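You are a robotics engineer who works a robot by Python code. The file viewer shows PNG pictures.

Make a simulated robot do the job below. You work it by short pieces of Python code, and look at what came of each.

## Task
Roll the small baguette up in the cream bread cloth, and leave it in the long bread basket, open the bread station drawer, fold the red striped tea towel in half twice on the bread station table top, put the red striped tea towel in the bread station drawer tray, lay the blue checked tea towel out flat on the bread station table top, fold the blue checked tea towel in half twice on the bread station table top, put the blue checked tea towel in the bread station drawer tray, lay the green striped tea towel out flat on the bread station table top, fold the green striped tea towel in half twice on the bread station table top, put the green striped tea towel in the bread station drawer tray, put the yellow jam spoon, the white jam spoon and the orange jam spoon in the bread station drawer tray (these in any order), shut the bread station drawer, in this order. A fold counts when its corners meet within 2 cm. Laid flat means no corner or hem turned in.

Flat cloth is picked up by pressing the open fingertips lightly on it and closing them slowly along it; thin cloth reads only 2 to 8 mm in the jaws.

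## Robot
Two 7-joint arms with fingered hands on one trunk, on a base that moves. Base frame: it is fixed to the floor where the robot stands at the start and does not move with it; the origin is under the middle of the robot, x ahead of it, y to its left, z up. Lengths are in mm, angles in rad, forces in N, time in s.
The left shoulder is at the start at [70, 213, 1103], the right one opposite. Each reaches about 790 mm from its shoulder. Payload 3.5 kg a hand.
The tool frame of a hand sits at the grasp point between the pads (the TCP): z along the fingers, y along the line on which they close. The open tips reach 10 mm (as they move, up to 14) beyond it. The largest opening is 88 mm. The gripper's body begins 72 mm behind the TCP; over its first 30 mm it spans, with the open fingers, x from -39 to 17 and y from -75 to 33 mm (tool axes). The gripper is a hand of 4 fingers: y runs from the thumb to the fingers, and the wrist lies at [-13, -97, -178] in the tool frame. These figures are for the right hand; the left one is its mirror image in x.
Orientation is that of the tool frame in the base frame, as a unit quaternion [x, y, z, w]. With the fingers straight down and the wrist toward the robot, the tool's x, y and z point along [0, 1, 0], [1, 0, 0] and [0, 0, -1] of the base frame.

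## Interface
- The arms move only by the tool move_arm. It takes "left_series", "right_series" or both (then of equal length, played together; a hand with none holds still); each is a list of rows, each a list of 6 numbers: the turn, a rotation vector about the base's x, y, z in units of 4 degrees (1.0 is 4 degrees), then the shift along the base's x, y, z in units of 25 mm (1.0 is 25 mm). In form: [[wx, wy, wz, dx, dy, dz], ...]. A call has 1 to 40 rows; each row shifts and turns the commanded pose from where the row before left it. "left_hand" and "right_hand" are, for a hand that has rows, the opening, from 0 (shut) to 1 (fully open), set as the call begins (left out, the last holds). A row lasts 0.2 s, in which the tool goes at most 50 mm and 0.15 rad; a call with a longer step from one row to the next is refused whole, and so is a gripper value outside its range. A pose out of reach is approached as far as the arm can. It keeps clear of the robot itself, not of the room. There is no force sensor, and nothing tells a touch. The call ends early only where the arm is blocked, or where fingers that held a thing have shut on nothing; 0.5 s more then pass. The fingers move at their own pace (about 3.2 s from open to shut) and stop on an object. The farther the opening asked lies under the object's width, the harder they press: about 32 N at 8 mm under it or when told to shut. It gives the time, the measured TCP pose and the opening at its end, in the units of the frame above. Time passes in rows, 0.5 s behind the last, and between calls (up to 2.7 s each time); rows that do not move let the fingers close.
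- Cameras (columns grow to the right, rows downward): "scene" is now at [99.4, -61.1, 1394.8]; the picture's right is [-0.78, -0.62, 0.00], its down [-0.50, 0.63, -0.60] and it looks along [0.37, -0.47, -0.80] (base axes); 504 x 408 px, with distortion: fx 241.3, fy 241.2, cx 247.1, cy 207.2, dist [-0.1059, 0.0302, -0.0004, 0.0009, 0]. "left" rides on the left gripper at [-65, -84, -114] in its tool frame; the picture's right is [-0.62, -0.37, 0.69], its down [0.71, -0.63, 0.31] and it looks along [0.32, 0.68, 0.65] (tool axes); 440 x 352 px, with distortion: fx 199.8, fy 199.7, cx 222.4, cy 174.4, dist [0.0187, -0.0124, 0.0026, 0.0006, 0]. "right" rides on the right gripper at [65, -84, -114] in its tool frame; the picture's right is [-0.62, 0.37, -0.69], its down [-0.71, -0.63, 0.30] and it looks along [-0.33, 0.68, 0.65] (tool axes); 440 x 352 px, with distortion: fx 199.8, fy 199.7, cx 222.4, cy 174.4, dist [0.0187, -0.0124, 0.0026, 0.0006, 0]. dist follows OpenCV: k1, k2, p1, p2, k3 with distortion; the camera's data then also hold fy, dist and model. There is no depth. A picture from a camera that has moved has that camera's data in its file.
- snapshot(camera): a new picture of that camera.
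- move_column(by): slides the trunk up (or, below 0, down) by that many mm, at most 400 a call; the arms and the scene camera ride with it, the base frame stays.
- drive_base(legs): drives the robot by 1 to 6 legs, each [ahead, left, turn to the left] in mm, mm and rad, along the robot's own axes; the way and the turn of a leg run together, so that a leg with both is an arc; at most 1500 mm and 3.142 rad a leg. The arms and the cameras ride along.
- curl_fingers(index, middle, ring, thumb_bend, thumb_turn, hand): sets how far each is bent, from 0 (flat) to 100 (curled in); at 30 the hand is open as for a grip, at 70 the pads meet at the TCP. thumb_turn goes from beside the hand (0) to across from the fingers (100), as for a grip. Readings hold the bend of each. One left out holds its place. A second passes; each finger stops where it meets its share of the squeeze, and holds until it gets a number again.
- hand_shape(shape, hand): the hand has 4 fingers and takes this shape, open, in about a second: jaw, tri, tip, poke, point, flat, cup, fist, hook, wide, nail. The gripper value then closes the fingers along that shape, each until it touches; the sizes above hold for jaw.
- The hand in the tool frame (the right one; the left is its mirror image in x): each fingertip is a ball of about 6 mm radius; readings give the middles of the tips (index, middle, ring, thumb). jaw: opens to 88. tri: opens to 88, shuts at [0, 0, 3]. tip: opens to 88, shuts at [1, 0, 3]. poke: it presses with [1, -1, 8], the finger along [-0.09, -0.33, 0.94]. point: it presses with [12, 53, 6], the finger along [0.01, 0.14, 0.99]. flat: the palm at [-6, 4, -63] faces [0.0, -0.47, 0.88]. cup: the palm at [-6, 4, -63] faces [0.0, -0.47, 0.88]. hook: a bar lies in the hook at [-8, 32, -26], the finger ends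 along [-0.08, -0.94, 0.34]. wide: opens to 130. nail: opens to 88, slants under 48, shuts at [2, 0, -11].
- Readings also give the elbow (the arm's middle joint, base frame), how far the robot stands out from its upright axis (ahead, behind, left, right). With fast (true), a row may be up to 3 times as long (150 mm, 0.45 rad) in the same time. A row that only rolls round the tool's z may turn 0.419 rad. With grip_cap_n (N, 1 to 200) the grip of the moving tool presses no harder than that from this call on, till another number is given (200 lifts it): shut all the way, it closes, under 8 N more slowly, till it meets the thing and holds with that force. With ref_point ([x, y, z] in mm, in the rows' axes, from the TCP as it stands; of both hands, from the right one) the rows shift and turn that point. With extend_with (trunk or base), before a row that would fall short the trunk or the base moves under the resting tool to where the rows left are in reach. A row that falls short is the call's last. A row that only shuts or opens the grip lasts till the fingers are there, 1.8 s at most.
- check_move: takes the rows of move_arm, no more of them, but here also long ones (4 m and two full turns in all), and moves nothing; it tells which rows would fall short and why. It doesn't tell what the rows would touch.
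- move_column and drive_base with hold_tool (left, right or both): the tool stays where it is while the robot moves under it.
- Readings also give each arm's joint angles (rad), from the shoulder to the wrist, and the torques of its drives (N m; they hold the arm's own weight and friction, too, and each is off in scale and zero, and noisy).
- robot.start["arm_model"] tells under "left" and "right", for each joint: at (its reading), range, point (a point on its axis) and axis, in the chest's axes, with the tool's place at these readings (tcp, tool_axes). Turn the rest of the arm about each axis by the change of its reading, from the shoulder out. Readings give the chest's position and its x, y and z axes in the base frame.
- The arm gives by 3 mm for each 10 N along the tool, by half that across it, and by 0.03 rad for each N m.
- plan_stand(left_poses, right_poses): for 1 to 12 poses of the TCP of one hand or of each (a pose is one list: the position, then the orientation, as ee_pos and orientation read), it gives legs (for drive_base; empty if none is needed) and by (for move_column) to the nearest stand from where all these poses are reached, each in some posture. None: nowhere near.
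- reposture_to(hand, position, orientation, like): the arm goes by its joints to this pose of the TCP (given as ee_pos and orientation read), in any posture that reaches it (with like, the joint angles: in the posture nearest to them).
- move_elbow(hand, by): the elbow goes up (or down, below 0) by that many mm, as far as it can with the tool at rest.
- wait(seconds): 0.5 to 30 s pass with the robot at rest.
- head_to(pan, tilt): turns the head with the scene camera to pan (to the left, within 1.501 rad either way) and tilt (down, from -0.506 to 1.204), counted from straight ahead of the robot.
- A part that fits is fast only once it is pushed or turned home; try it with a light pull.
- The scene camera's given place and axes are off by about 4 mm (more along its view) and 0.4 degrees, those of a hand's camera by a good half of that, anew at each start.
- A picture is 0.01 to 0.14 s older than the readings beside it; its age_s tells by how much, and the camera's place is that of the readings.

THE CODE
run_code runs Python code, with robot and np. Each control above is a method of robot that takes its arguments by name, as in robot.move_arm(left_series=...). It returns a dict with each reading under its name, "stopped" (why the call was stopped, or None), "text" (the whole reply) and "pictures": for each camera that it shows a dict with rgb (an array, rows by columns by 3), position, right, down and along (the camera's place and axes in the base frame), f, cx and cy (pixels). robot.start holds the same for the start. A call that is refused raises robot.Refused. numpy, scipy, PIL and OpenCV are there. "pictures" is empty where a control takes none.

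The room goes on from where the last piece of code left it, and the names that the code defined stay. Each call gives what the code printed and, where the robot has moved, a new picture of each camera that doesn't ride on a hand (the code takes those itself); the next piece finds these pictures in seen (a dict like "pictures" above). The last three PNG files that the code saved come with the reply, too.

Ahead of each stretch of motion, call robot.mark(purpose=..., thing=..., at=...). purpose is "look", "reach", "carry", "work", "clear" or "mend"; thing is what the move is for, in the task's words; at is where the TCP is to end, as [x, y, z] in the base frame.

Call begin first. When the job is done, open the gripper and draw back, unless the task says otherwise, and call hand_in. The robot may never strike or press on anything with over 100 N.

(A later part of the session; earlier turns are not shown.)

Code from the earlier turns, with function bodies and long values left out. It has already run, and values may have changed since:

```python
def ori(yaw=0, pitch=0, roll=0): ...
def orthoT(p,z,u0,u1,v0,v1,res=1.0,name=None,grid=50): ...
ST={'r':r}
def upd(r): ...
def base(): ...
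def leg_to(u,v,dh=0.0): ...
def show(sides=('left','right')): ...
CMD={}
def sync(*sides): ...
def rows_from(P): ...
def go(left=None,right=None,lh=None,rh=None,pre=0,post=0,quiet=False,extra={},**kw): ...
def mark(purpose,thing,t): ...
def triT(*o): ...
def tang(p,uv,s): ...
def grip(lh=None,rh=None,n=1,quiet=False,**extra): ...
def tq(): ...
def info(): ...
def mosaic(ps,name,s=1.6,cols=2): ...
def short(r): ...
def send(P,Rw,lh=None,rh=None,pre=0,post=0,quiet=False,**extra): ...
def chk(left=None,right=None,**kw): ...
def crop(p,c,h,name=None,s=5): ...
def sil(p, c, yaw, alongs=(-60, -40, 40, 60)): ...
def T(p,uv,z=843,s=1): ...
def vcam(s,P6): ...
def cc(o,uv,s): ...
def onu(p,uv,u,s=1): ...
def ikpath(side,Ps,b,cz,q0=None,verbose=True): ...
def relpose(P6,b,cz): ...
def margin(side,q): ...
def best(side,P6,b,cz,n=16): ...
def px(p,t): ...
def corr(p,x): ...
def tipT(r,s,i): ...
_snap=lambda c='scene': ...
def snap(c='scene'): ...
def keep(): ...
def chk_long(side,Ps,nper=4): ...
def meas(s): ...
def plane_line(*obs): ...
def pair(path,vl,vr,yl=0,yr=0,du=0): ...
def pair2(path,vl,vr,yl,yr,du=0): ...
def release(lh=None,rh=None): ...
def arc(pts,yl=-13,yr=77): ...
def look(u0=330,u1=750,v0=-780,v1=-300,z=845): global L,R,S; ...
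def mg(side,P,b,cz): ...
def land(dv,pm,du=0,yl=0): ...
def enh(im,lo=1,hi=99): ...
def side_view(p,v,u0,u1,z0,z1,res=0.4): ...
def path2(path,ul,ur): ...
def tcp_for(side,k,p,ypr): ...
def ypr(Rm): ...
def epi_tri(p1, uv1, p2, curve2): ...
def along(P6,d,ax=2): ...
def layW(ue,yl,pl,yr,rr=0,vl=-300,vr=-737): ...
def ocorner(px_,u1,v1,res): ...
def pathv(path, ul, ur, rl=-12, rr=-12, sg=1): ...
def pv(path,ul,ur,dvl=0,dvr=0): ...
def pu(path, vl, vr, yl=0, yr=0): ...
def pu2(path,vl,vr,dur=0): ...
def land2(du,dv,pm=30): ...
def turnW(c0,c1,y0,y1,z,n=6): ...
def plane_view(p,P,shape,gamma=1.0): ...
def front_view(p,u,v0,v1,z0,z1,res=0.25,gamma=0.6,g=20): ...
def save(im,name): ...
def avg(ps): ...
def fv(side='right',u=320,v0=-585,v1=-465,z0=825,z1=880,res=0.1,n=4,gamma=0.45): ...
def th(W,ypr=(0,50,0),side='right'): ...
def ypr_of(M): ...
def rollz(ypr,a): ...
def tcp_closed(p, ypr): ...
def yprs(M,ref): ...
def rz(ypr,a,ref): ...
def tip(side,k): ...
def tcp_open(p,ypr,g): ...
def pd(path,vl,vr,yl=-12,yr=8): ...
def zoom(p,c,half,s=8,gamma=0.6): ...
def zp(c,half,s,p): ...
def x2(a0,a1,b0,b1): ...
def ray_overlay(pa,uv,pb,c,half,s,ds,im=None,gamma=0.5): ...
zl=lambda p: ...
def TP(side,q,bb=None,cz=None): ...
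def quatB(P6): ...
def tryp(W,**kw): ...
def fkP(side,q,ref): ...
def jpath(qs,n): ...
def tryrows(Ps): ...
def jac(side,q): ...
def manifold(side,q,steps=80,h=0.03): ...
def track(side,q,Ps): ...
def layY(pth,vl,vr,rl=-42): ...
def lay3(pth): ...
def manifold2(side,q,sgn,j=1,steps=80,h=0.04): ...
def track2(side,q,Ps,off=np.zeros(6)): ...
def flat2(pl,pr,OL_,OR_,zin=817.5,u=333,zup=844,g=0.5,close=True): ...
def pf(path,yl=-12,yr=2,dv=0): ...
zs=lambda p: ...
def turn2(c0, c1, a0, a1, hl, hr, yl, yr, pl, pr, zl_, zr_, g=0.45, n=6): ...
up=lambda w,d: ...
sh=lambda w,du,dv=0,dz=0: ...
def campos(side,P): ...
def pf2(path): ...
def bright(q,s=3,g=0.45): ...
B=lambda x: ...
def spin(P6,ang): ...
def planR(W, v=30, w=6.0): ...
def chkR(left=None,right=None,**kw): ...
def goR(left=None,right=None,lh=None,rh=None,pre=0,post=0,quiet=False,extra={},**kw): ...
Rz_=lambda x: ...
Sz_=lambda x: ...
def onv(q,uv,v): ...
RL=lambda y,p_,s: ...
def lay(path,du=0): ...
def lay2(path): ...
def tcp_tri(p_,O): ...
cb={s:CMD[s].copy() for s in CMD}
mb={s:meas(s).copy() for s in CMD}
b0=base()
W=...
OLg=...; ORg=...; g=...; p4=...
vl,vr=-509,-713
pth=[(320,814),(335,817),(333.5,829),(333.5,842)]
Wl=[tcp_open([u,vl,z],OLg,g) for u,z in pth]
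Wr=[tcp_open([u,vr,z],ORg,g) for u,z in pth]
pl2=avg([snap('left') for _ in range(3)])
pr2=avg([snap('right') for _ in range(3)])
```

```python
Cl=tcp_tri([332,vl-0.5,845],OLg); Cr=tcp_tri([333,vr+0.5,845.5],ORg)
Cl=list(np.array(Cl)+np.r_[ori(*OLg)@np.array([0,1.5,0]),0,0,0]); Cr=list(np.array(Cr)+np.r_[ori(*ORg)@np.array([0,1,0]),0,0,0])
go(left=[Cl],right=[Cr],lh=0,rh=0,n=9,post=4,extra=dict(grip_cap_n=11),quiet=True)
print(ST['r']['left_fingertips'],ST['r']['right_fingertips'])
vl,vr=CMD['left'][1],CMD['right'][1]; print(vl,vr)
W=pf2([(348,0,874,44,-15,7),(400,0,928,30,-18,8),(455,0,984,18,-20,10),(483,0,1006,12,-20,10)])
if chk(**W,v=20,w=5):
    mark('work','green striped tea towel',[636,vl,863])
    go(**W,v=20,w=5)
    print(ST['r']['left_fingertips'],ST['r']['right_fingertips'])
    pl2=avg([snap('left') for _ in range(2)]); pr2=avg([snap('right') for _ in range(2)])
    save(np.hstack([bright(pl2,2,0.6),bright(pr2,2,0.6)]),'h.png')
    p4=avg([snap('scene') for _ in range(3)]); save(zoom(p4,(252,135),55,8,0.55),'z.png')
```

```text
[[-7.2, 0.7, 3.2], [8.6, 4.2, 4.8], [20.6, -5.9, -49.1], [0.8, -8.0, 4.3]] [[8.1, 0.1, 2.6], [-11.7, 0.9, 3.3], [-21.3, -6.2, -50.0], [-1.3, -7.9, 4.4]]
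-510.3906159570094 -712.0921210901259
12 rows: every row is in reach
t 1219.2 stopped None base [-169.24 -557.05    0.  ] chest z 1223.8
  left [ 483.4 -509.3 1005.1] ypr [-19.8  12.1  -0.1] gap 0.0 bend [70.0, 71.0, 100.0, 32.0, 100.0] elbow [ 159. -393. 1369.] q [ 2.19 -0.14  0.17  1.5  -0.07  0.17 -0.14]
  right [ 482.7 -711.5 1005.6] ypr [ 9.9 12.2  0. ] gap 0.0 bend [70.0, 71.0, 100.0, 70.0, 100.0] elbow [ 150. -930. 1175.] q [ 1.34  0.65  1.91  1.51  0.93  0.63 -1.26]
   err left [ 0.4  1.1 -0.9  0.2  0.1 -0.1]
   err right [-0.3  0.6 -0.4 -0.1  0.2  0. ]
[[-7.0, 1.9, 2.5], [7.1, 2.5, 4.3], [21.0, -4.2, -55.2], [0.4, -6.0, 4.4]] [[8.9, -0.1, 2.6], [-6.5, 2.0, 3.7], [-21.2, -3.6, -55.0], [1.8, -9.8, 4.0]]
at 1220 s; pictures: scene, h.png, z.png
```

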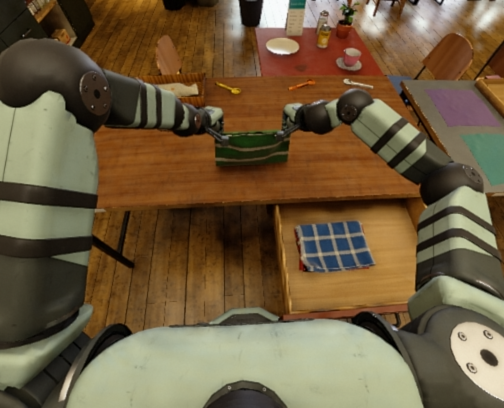

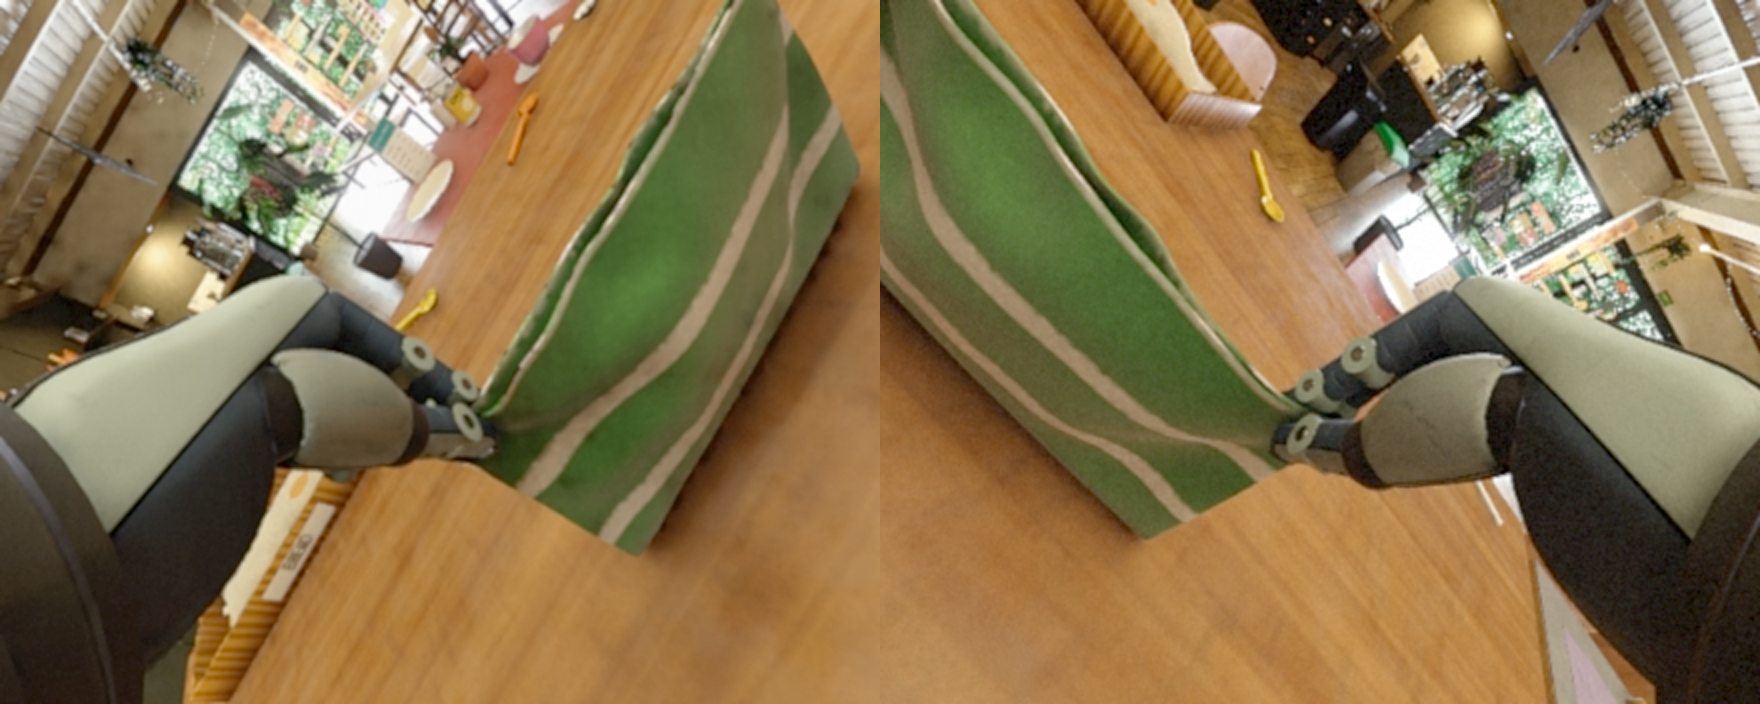

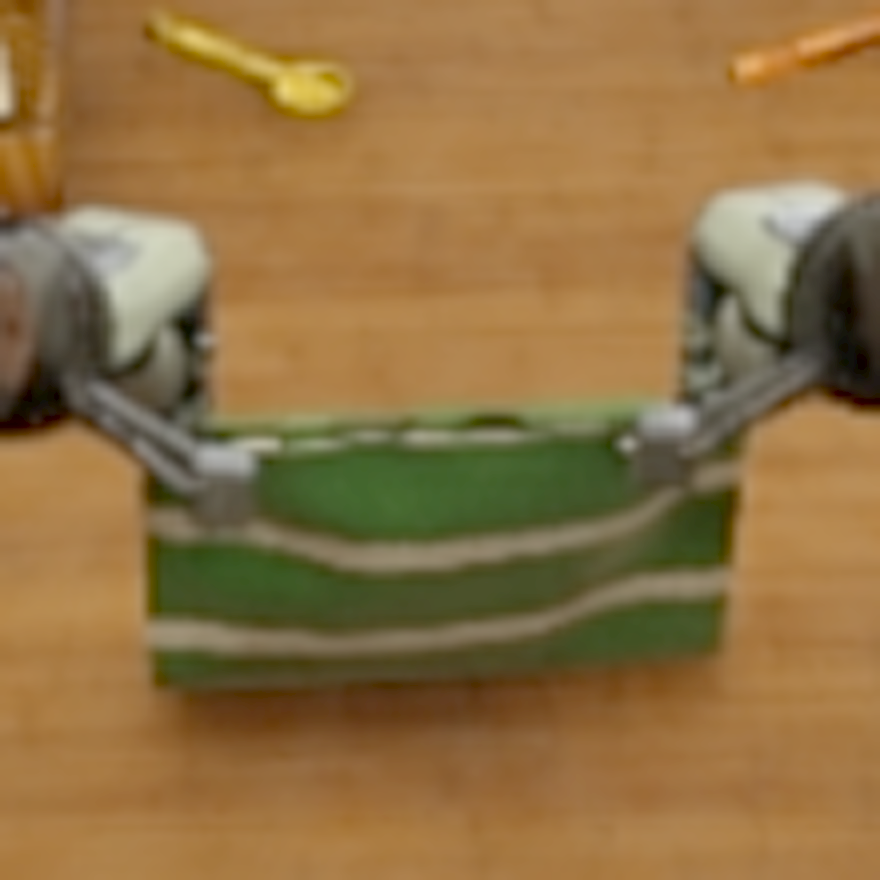

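```python
upd(robot.drive_base(legs=[leg_to(-35,-560)],hold_tool='both')); sync(); show()
vl,vr=-506,-710
W=pf2([(512,0,986,11,-20,10),(566,0,935,11,-20,10),(608,0,892,11,-20,10)])
if chk(**W,v=16,w=5):
    go(**W,v=16,w=5)
    p4=avg([snap('scene') for _ in range(4)]); o=orthoT(p4,848,450,720,-780,-440,0.4,'o.png',50)
    pl2=avg([snap('left') for _ in range(3)]); pr2=avg([snap('right') for _ in range(3)])
    save(np.hstack([bright(pl2,2,0.6),bright(pr2,2,0.6)]),'h.png')
```

```text
t 1223.2 stopped None base [ -26.71 -562.29   -0.01] chest z 1222.7
  left [ 487.5 -508.9 1005.2] ypr [-20.   12.3   0. ] gap 0.0 bend [70.0, 71.0, 100.0, 32.0, 100.0] elbow [ 250. -403. 1428.] q [ 2.45 -0.15  0.25  2.1  -0.02  0.53 -0.08]
  right [ 486.  -712.2 1006.2] ypr [10.2 11.8 -0. ] gap 0.0 bend [70.0, 71.0, 100.0, 70.0, 100.0] elbow [ 253. -978. 1176.] q [ 1.31  0.84  1.93  2.13  1.28  0.79 -0.72]
12 rows: every row is in reach
t 1226.2 stopped None base [ -26.8  -562.31   -0.01] chest z 1221.6
  left [ 608.3 -505.6  891.8] ypr [-19.9  10.9  -0.2] gap 0.0 bend [70.0, 71.0, 100.0, 32.0, 100.0] elbow [ 326. -397. 1292.] q [ 1.91 -0.14  0.12  1.4  -0.09  0.32 -0.19]
  right [ 608.9 -709.2  891.3] ypr [ 9.8 11.1  0.3] gap 0.0 bend [70.0, 71.0, 100.0, 70.0, 100.0] elbow [ 276. -930. 1126.] q [ 1.17  0.64  1.74  1.45  0.56  0.64 -1.41]
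   err left [ 0.3  0.4 -0.2  0.1 -0.1 -0.2]
   err right [ 0.9  0.8 -0.7 -0.2  0.1  0.3]
at 1226 s; pictures: scene, o.png, h.png
```

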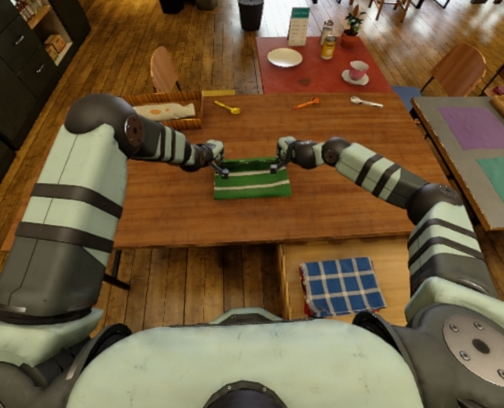

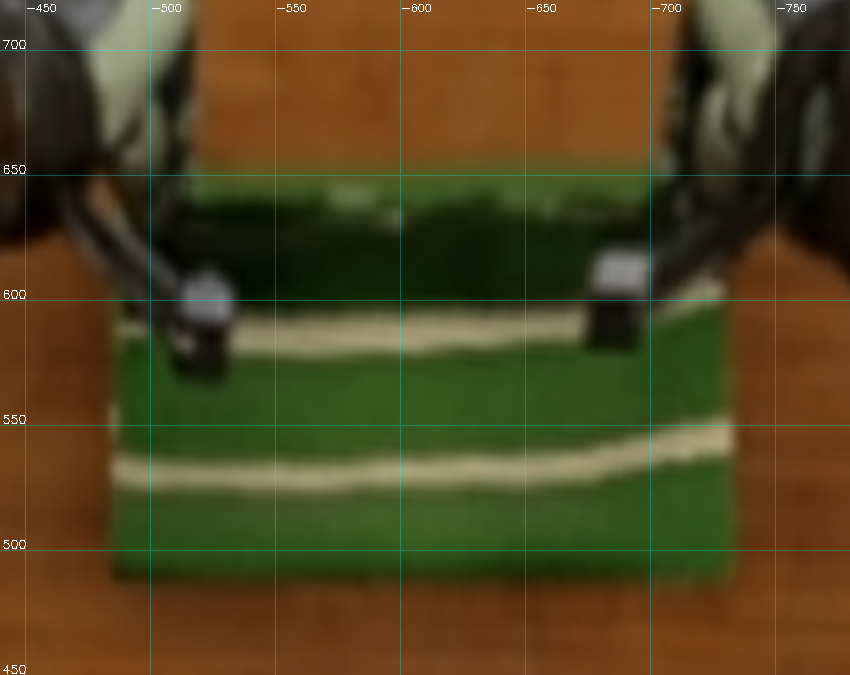

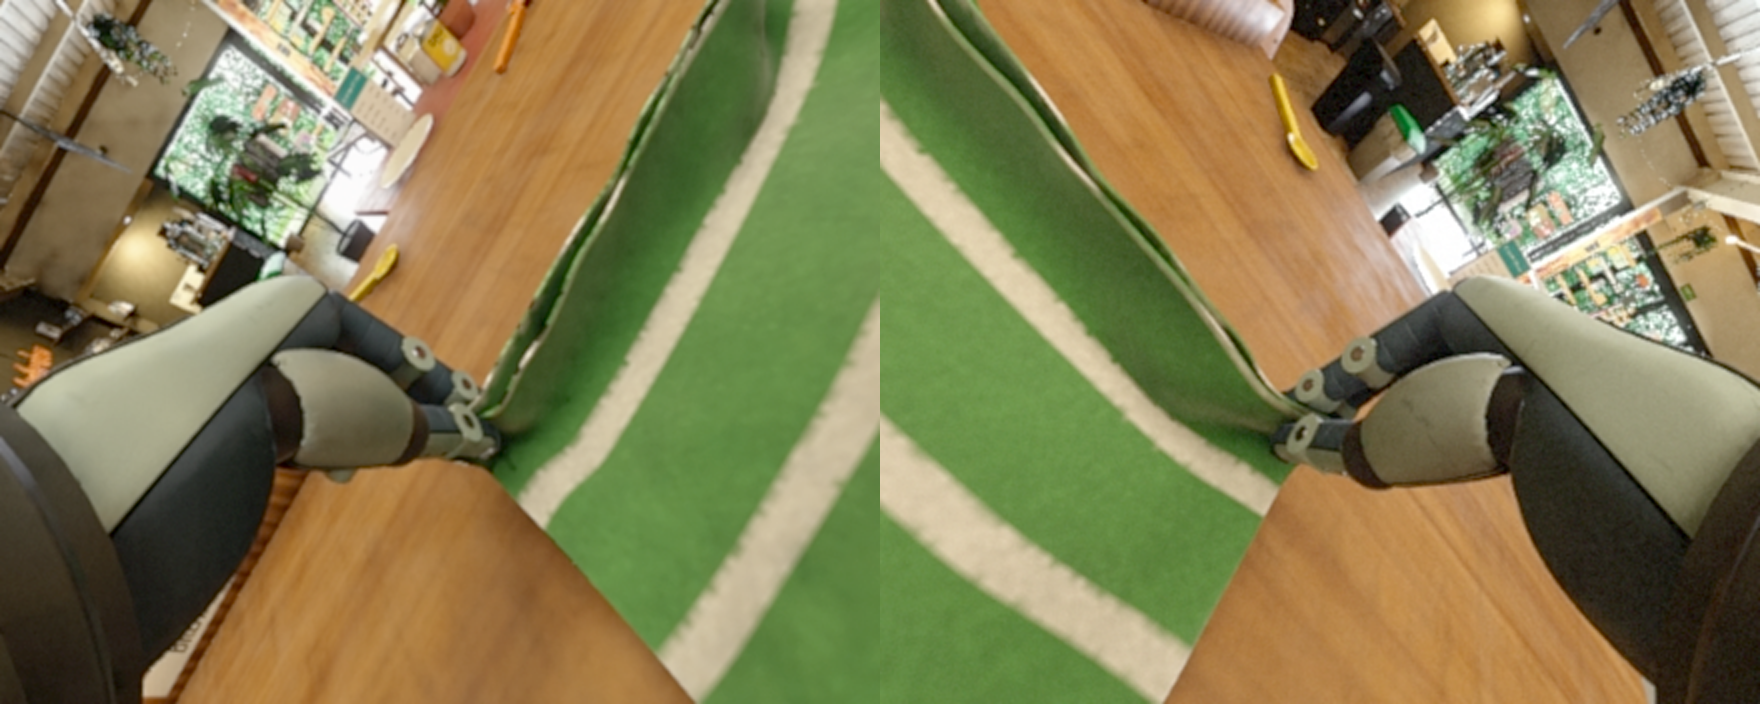

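```python
W=dict(left=[[621,vl,878,-20,11,0],[630,vl,866,-20,11,0]],right=[[620,vr,880,10,11,0],[629,vr,868,10,11,0]])
if chk(**W,v=9):
    go(**W,v=9,quiet=True)
    p4=avg([snap('scene') for _ in range(4)]); o=orthoT(p4,851,450,720,-780,-440,0.4,'o.png',50)
    pl2=avg([snap('left') for _ in range(3)]); pr2=avg([snap('right') for _ in range(3)])
    save(np.hstack([bright(pl2,2,0.6),bright(pr2,2,0.6)]),'h.png')
    save(np.hstack([orthoT(pl2,851,520,680,-640,-470,0.3,None,20),orthoT(pr2,851,520,680,-750,-580,0.3,None,20)]),'o2.png')
```

```text
5 rows: every row is in reach
at 1228 s; pictures: scene, o.png, h.png, o2.png
```

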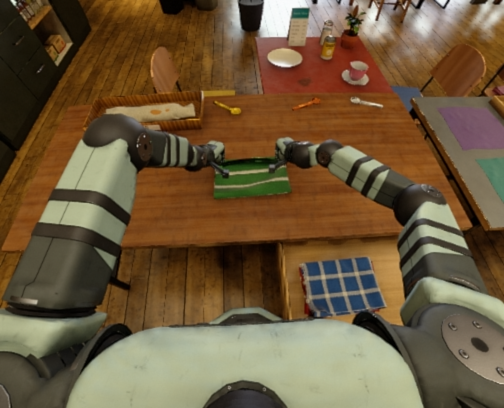

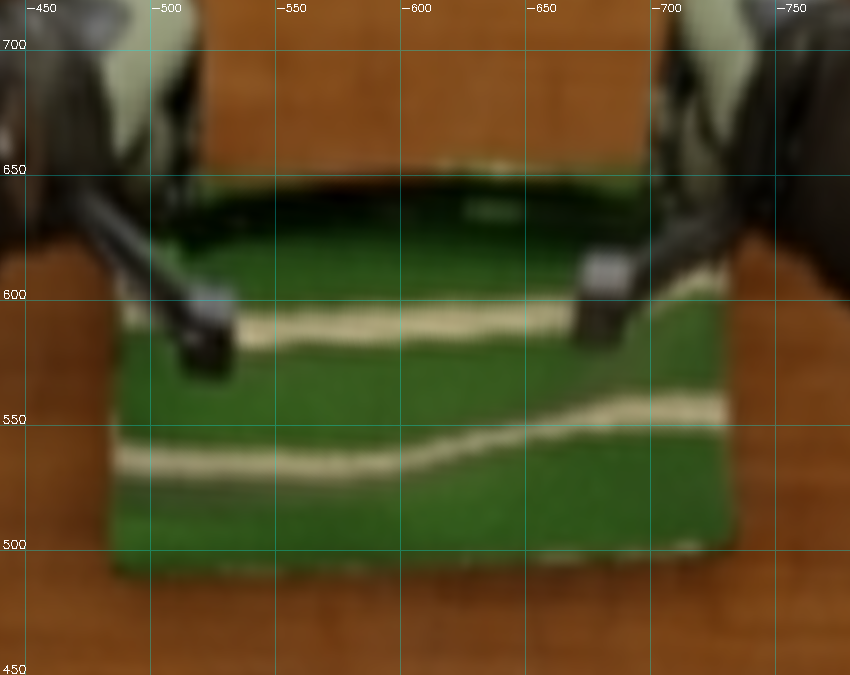

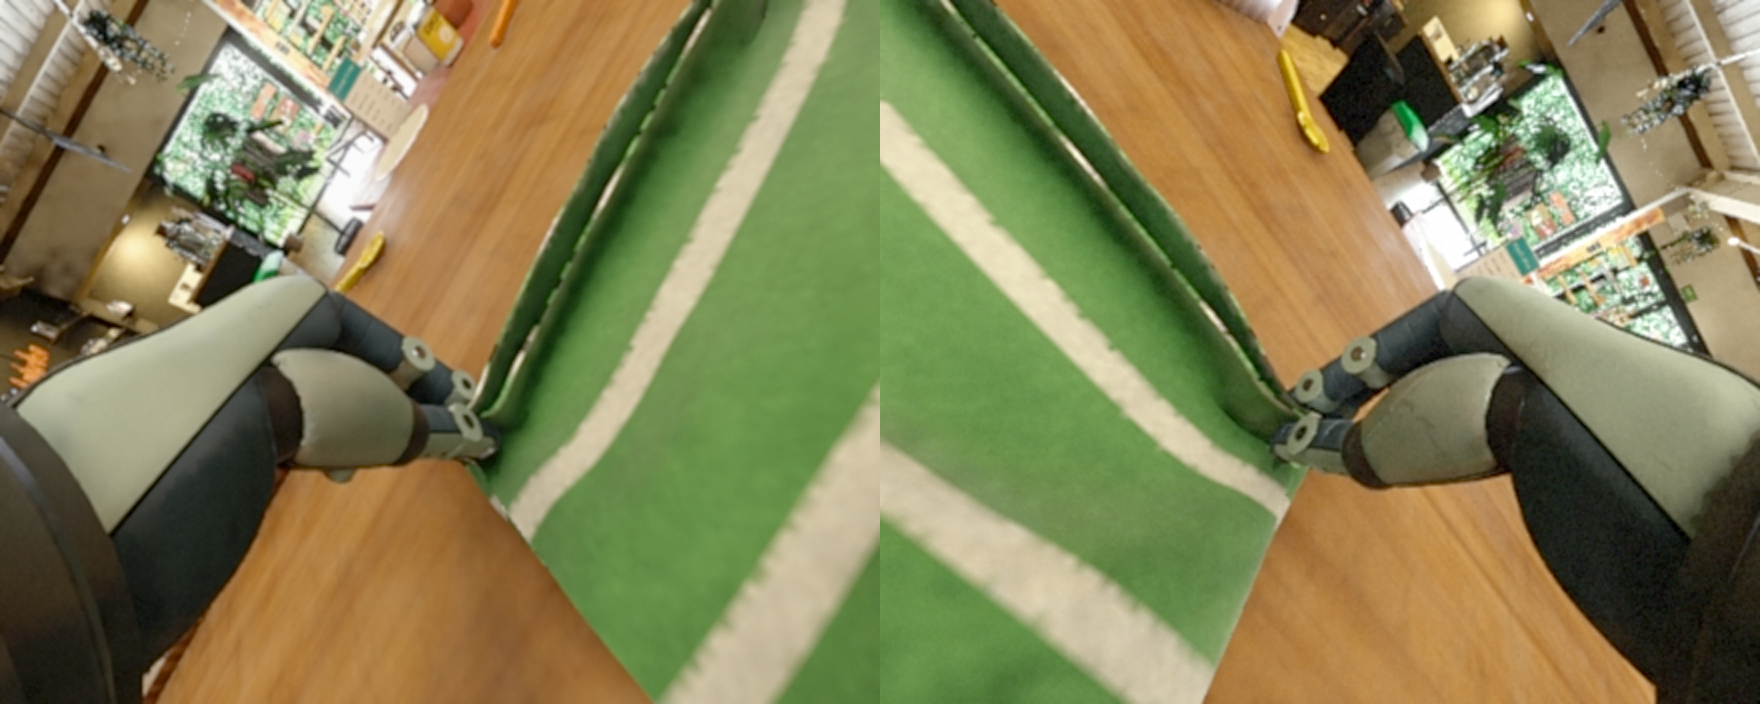

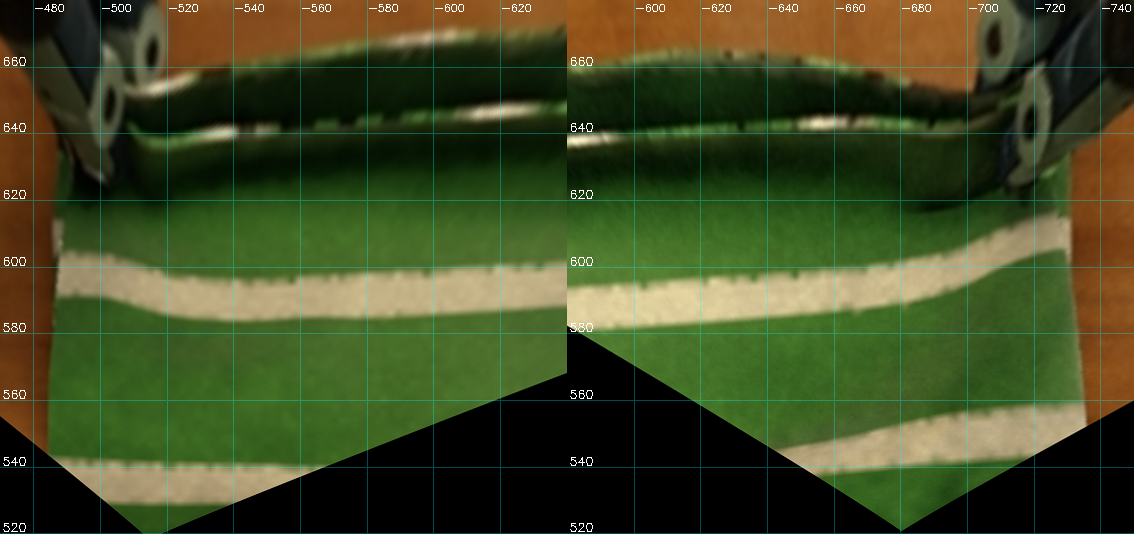

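```python
mark('clear','green striped tea towel',[647,vl,920])
go(left=[[648,vl-6,868,-20,11,0]],right=[[645,vr+3,870,10,11,0]],lh=0.45,rh=0.45,n=8,quiet=True)
print(ST['r']['left_finger_gap'],ST['r']['right_finger_gap'],ST['r']['left_fingertips'])
W=dict(left=[[649,vl-6,888,-20,11,0],[655,vl+15,925,-28,14,0]],right=[[646,vr+3,890,10,11,0],[640,vr,928,4,12,0]])
if chk(**W,v=16): go(**W,v=16,quiet=True)
p4=avg([snap('scene') for _ in range(4)]); o=orthoT(p4,851,450,720,-780,-440,0.4,'o.png',50)
pl2=avg([snap('left') for _ in range(4)]); pr2=avg([snap('right') for _ in range(4)])
save(np.hstack([bright(pl2,2,0.6),bright(pr2,2,0.6)]),'h.png')
save(np.hstack([orthoT(pl2,850,590,690,-600,-460,0.2,None,20),orthoT(pr2,850,590,690,-760,-620,0.2,None,20)]),'o2.png')
```

```text
40.3 40.1 [[-7.2, 25.3, 3.1], [7.6, 25.6, 3.2], [21.6, -6.2, -45.8], [0.2, -26.7, 1.9]]
5 rows: every row is in reach
at 1231 s; pictures: scene, o.png, h.png, o2.png
```

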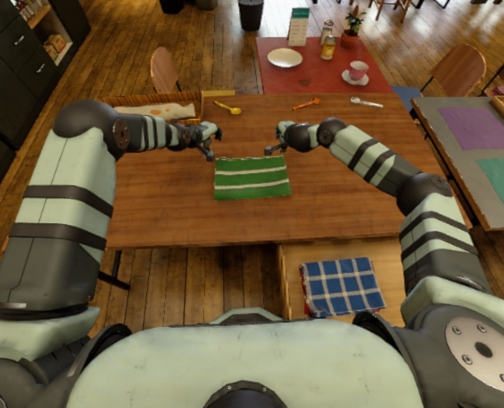

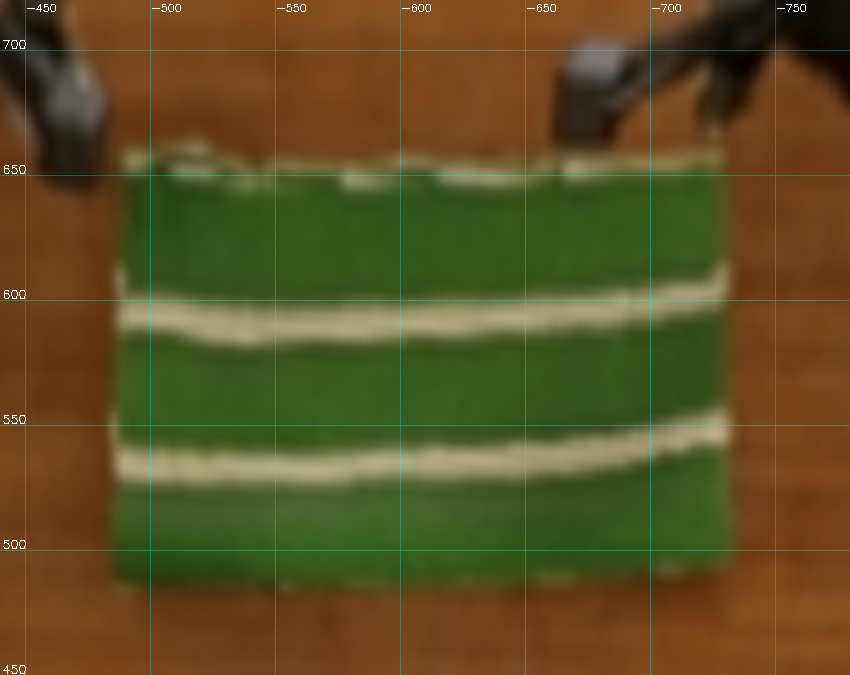

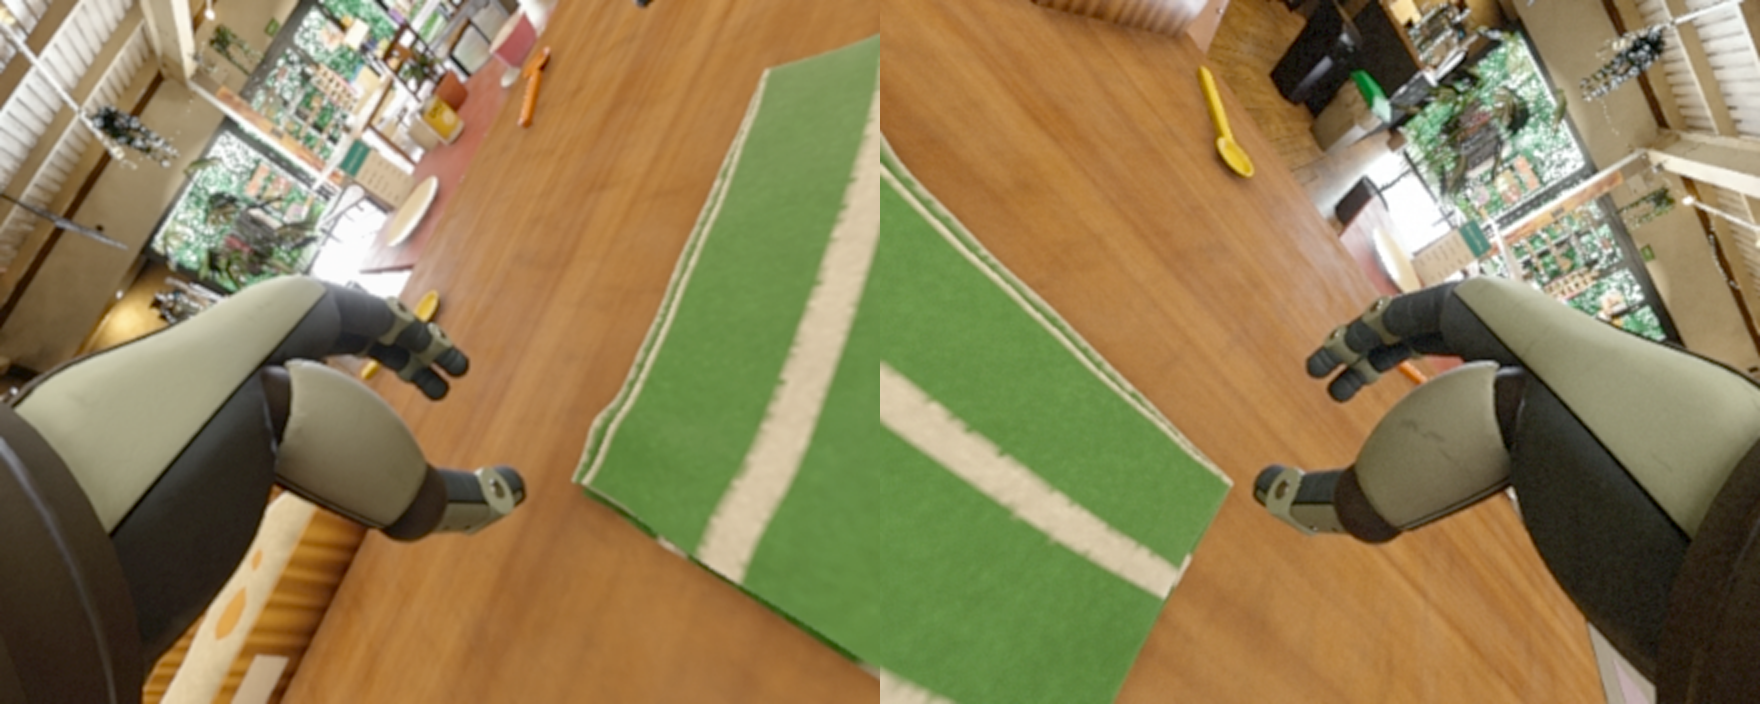

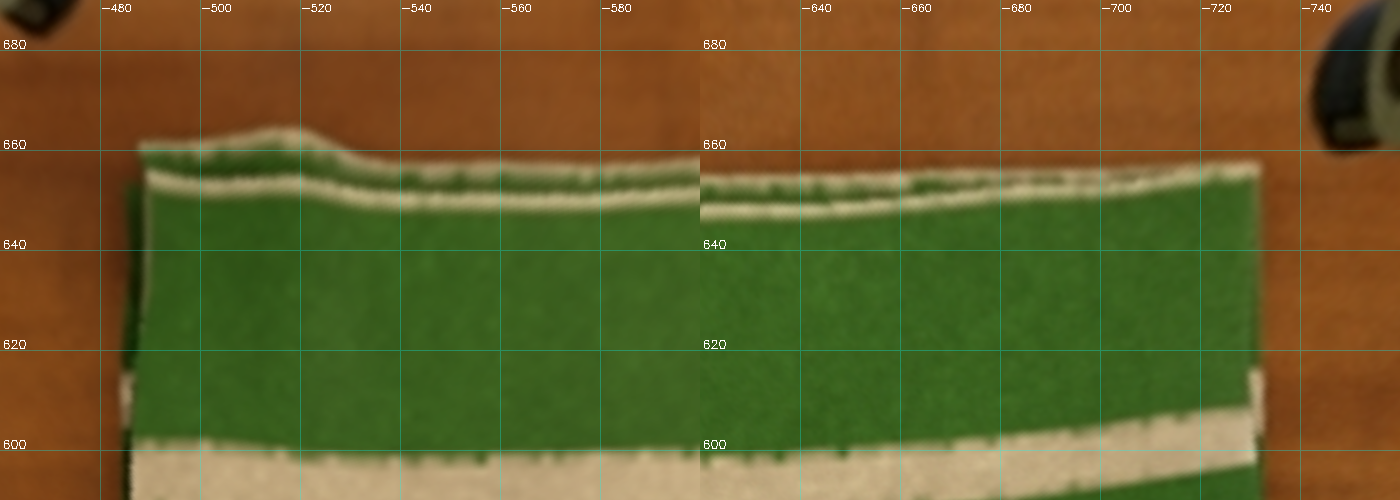

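```python
g=0.6; OL_,OR_=(-16,28,0),(8,26,0)
Wl=[tcp_open([560,-505,905],(-20,22,0),g),tcp_open([526,-512,872],OL_,g),tcp_open([525,-512,852],OL_,g)]
Wr=[tcp_open([560,-708,905],(6,20,0),g),tcp_open([530,-706,872],OR_,g),tcp_open([529,-706,850],OR_,g)]
if chk(left=Wl,right=Wr,v=16):
    mark('reach','green striped tea towel',Wl[-1])
    go(left=Wl[:2],right=Wr[:2],v=20,lh=g,rh=g,quiet=True)
    go(left=Wl[2:],right=Wr[2:],v=8,quiet=True)
    print(tip('left',3),tip('right',3),(meas('left')-CMD['left']).round(1),(meas('right')-CMD['right']).round(1))
    mark('carry','green striped tea towel',[385,-520,870])
    cb={s:CMD[s].copy() for s in CMD}; mb={s:meas(s).copy() for s in CMD}; b0=base()
    upd(robot.drive_base(legs=[leg_to(b0[0]-162,b0[1])]))
    for s in CMD: CMD[s]=meas(s)-(mb[s]-cb[s])
    show(); print(tip('left',3),tip('right',3))
    p4=avg([snap('scene') for _ in range(3)]); o=orthoT(p4,849,280,540,-780,-440,0.4,'o.png',50)
    pl2=avg([snap('left') for _ in range(3)]); pr2=avg([snap('right') for _ in range(3)])
    save(np.hstack([bright(pl2,2,0.6),bright(pr2,2,0.6)]),'h.png')
```

```text
10 rows: every row is in reach
[ 524.98 -510.09  852.83] [ 528.48 -705.87  850.74] [-0.4  0.9  0.5 -0.2 -0.2  0.2] [ 0.5  0.6  0.5 -0.1 -0.1 -0.1]
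t 1236.3 stopped None base [-188.29 -567.69    0.01] chest z 1222.3
  left [ 389.7 -517.2  871.1] ypr [-15.9  27.5   0.1] gap 55.0 bend [46.0, 46.0, 95.0, 43.0, 99.0] elbow [ 169. -399. 1268.] q [ 1.83 -0.15  0.21  1.68 -0.01  0.98 -0.19]
  right [ 396.7 -699.5  867. ] ypr [ 8.3 25.8 -0.1] gap 51.7 bend [46.0, 46.0, 95.0, 47.0, 99.0] elbow [  83. -958. 1104.] q [ 1.06  0.76  1.41  1.72 -0.24  0.84 -1.72]
[ 361.71 -510.82  852.91] [ 367.94 -704.04  850.78]
at 1236 s; pictures: scene, o.png, h.png
```

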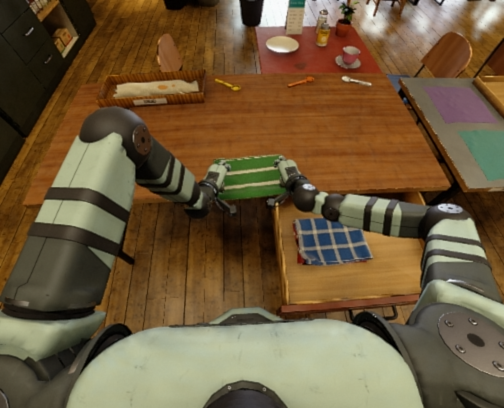

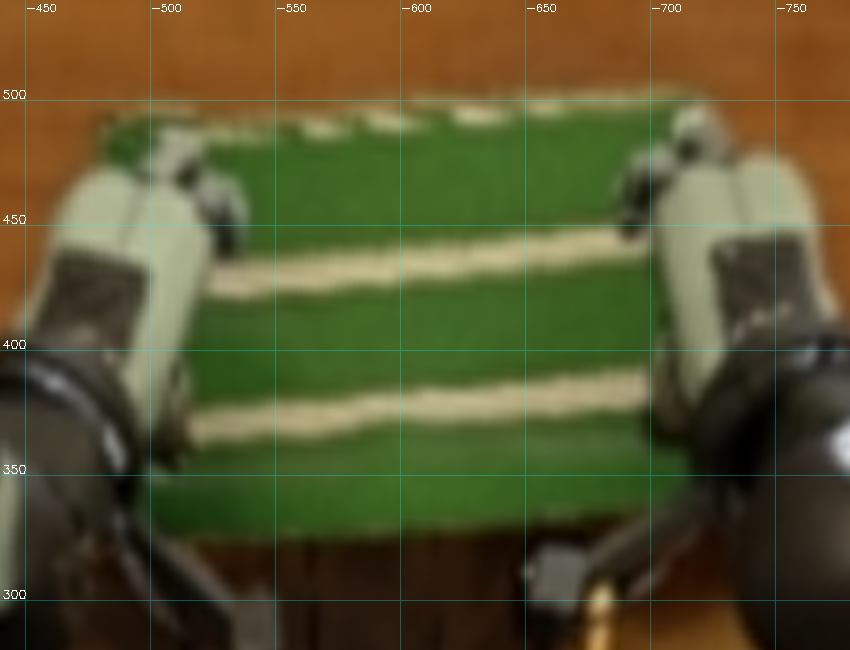

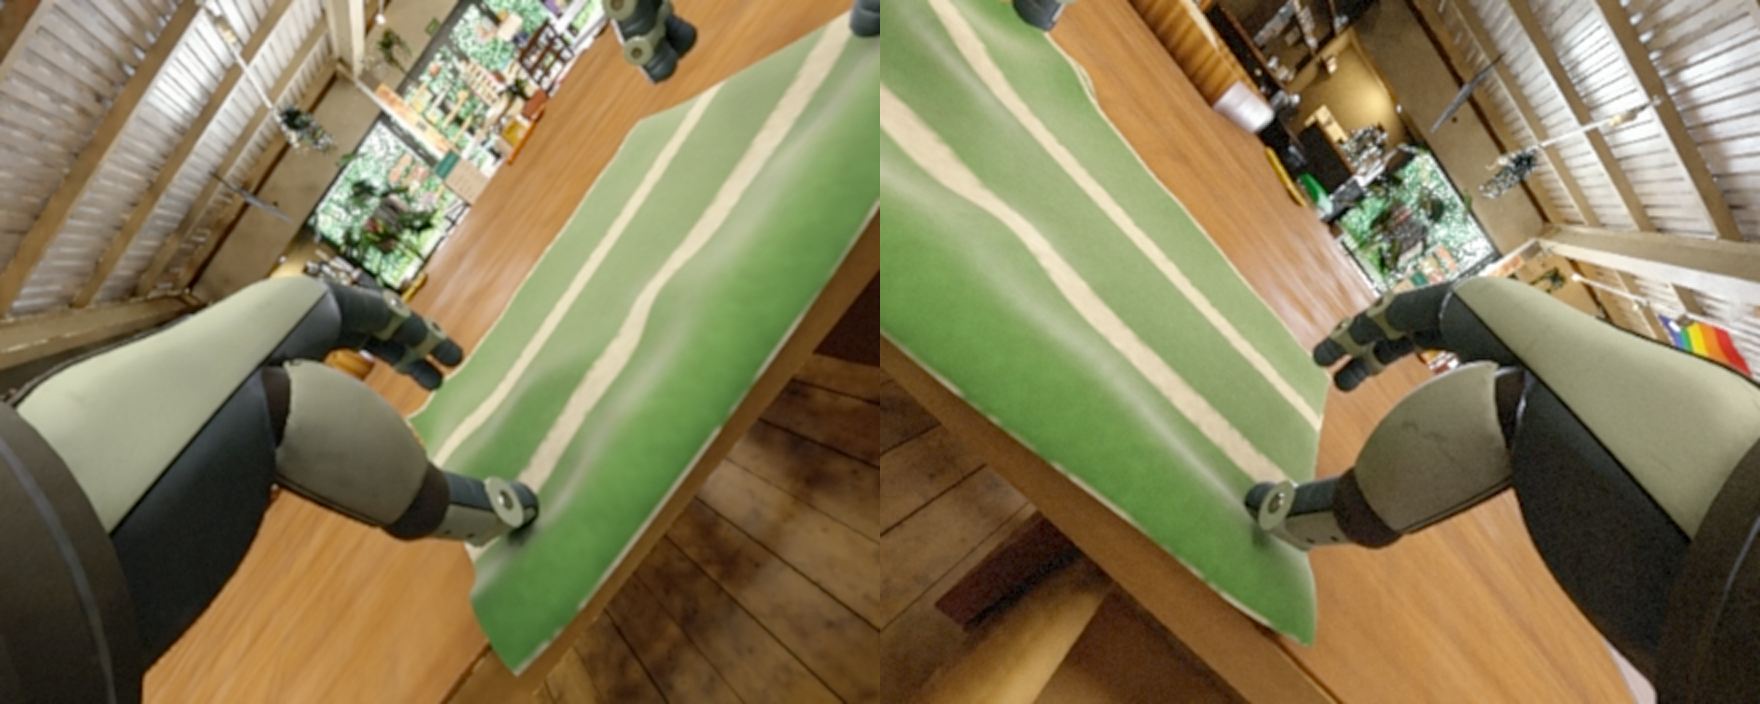

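```python
go(left=[sh(CMD['left'],-7)],right=[sh(CMD['right'],-18)],v=7,quiet=True)
vl,vr=-512,-703
OLg,ORg=(-14,48,0),(7,48,0); g=0.7
pre=dict(left=[sh(CMD['left'],0,0,24),tcp_open([300,vl,880],(-15,36,0),g),tcp_open([284,vl,848],(-14,43,0),g),tcp_open([296,vl,816],OLg,g)],right=[sh(CMD['right'],0,0,26),tcp_open([300,vr,880],(7,34,0),g),tcp_open([284,vr,848],(7,42,0),g),tcp_open([296,vr,816],ORg,g)])
pth=[(320,815),(334,818),(333,829),(333,841)]
Wl=[tcp_open([u,vl,z],OLg,g) for u,z in pth]; Wr=[tcp_open([u,vr,z],ORg,g) for u,z in pth]
if chk(left=pre['left']+Wl,right=pre['right']+Wr,v=16,w=5):
    mark('reach','green striped tea towel',[335,vl,852])
    go(**pre,v=16,w=5,lh=g,rh=g)
    pl2=avg([snap('left') for _ in range(4)]); pr2=avg([snap('right') for _ in range(4)])
    save(np.vstack([front_view(pl2,320,-620,-470,800,880,res=0.15,gamma=0.5),front_view(pr2,320,-760,-610,800,880,res=0.15,gamma=0.5)]),'f.png')
    p4=avg([snap('scene') for _ in range(3)]); o=orthoT(p4,849,280,540,-780,-440,0.4,'o.png',50)
```

```text
15 rows: every row is in reach
t 1240.1 stopped None base [-188.39 -567.7     0.01] chest z 1222.6
  left [ 317.7 -516.9  845.4] ypr [-14.4  48.    0.4] gap 60.3 bend [42.0, 42.0, 95.0, 43.0, 99.0] elbow [ 165. -422. 1185.] q [ 1.54 -0.23  0.15  1.74  0.06  1.68 -0.1 ]
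  right [ 318.6 -699.6  845.7] ypr [ 7.  47.9 -0.3] gap 60.5 bend [42.0, 42.0, 95.0, 42.0, 99.0] elbow [  27. -933. 1017.] q [ 0.65  0.65  1.3   1.67 -1.31  0.51 -2.42]
   err left [-0.4  0.6  0.4 -0.4 -0.   0.4]
   err right [-0.   0.6  0.7  0.  -0.1 -0.3]
at 1240 s; pictures: scene, f.png, o.png
```

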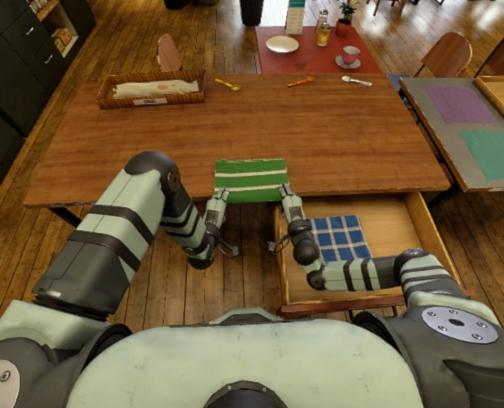

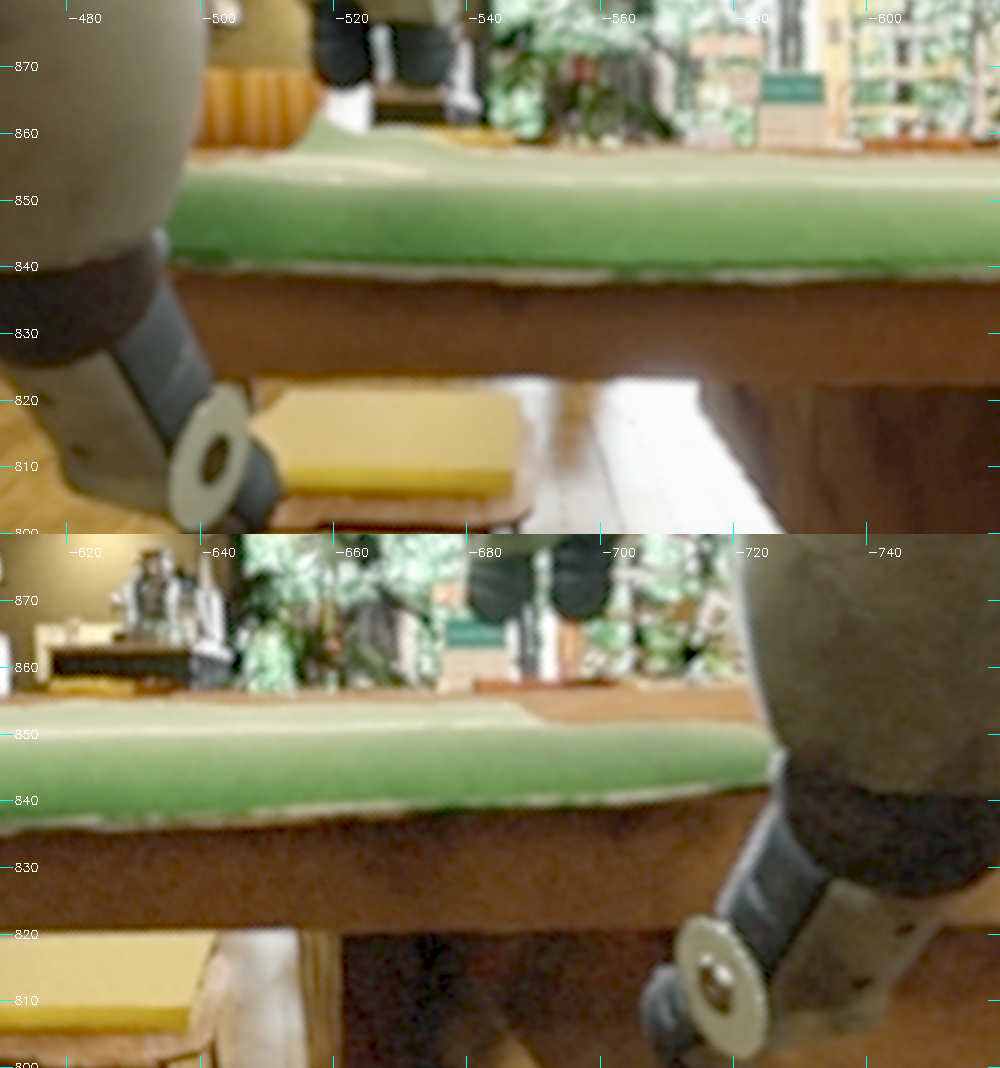

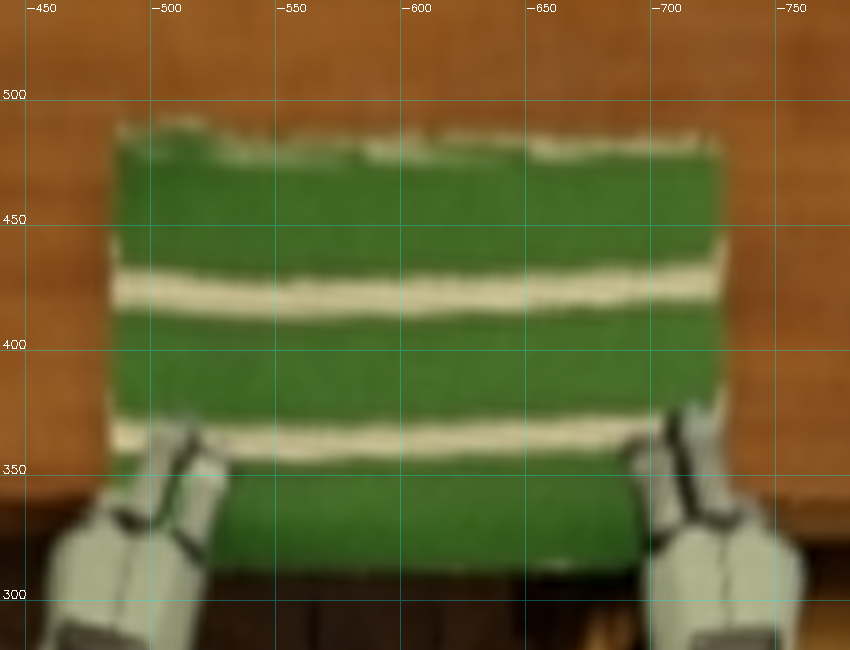

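```python
vl,vr=-508,-706
pth=[(318,820),(332,826),(332.5,838)]
Wl=[tcp_open([u,vl,z],OLg,g) for u,z in pth]; Wr=[tcp_open([u,vr,z],ORg,g) for u,z in pth]
Cl=tcp_tri([332,vl,844],OLg); Cr=tcp_tri([332.5,vr,844],ORg)
Cl=list(np.array(Cl)+np.r_[ori(*OLg)@np.array([0,2,0]),0,0,0]); Cr=list(np.array(Cr)+np.r_[ori(*ORg)@np.array([0,2,0]),0,0,0])
if chk(left=Wl+[Cl],right=Wr+[Cr],v=10):
    go(left=Wl,right=Wr,v=10,quiet=True)
    go(left=[Cl],right=[Cr],lh=0,rh=0,n=10,post=4,extra=dict(grip_cap_n=13),quiet=True)
    print(ST['r']['left_fingertips'],ST['r']['right_fingertips'])
    pl2=avg([snap('left') for _ in range(3)]); pr2=avg([snap('right') for _ in range(3)])
    save(np.hstack([zoom(pl2,(250,210),60,7,0.55),zoom(pr2,(195,210),60,7,0.55)]),'z.png')
    p4=avg([snap('scene') for _ in range(3)]); o=orthoT(p4,849,280,540,-780,-440,0.4,'o.png',50)
```

```text
9 rows: every row is in reach
[[-8.1, 3.1, 3.9], [4.4, 1.9, 5.0], [21.2, -5.4, -48.7], [1.5, -12.4, 2.6]] [[8.1, 4.1, 3.9], [-8.7, 5.1, 4.8], [-21.5, -5.3, -49.3], [-1.2, -10.4, 4.2]]
at 1245 s; pictures: scene, z.png, o.png
```

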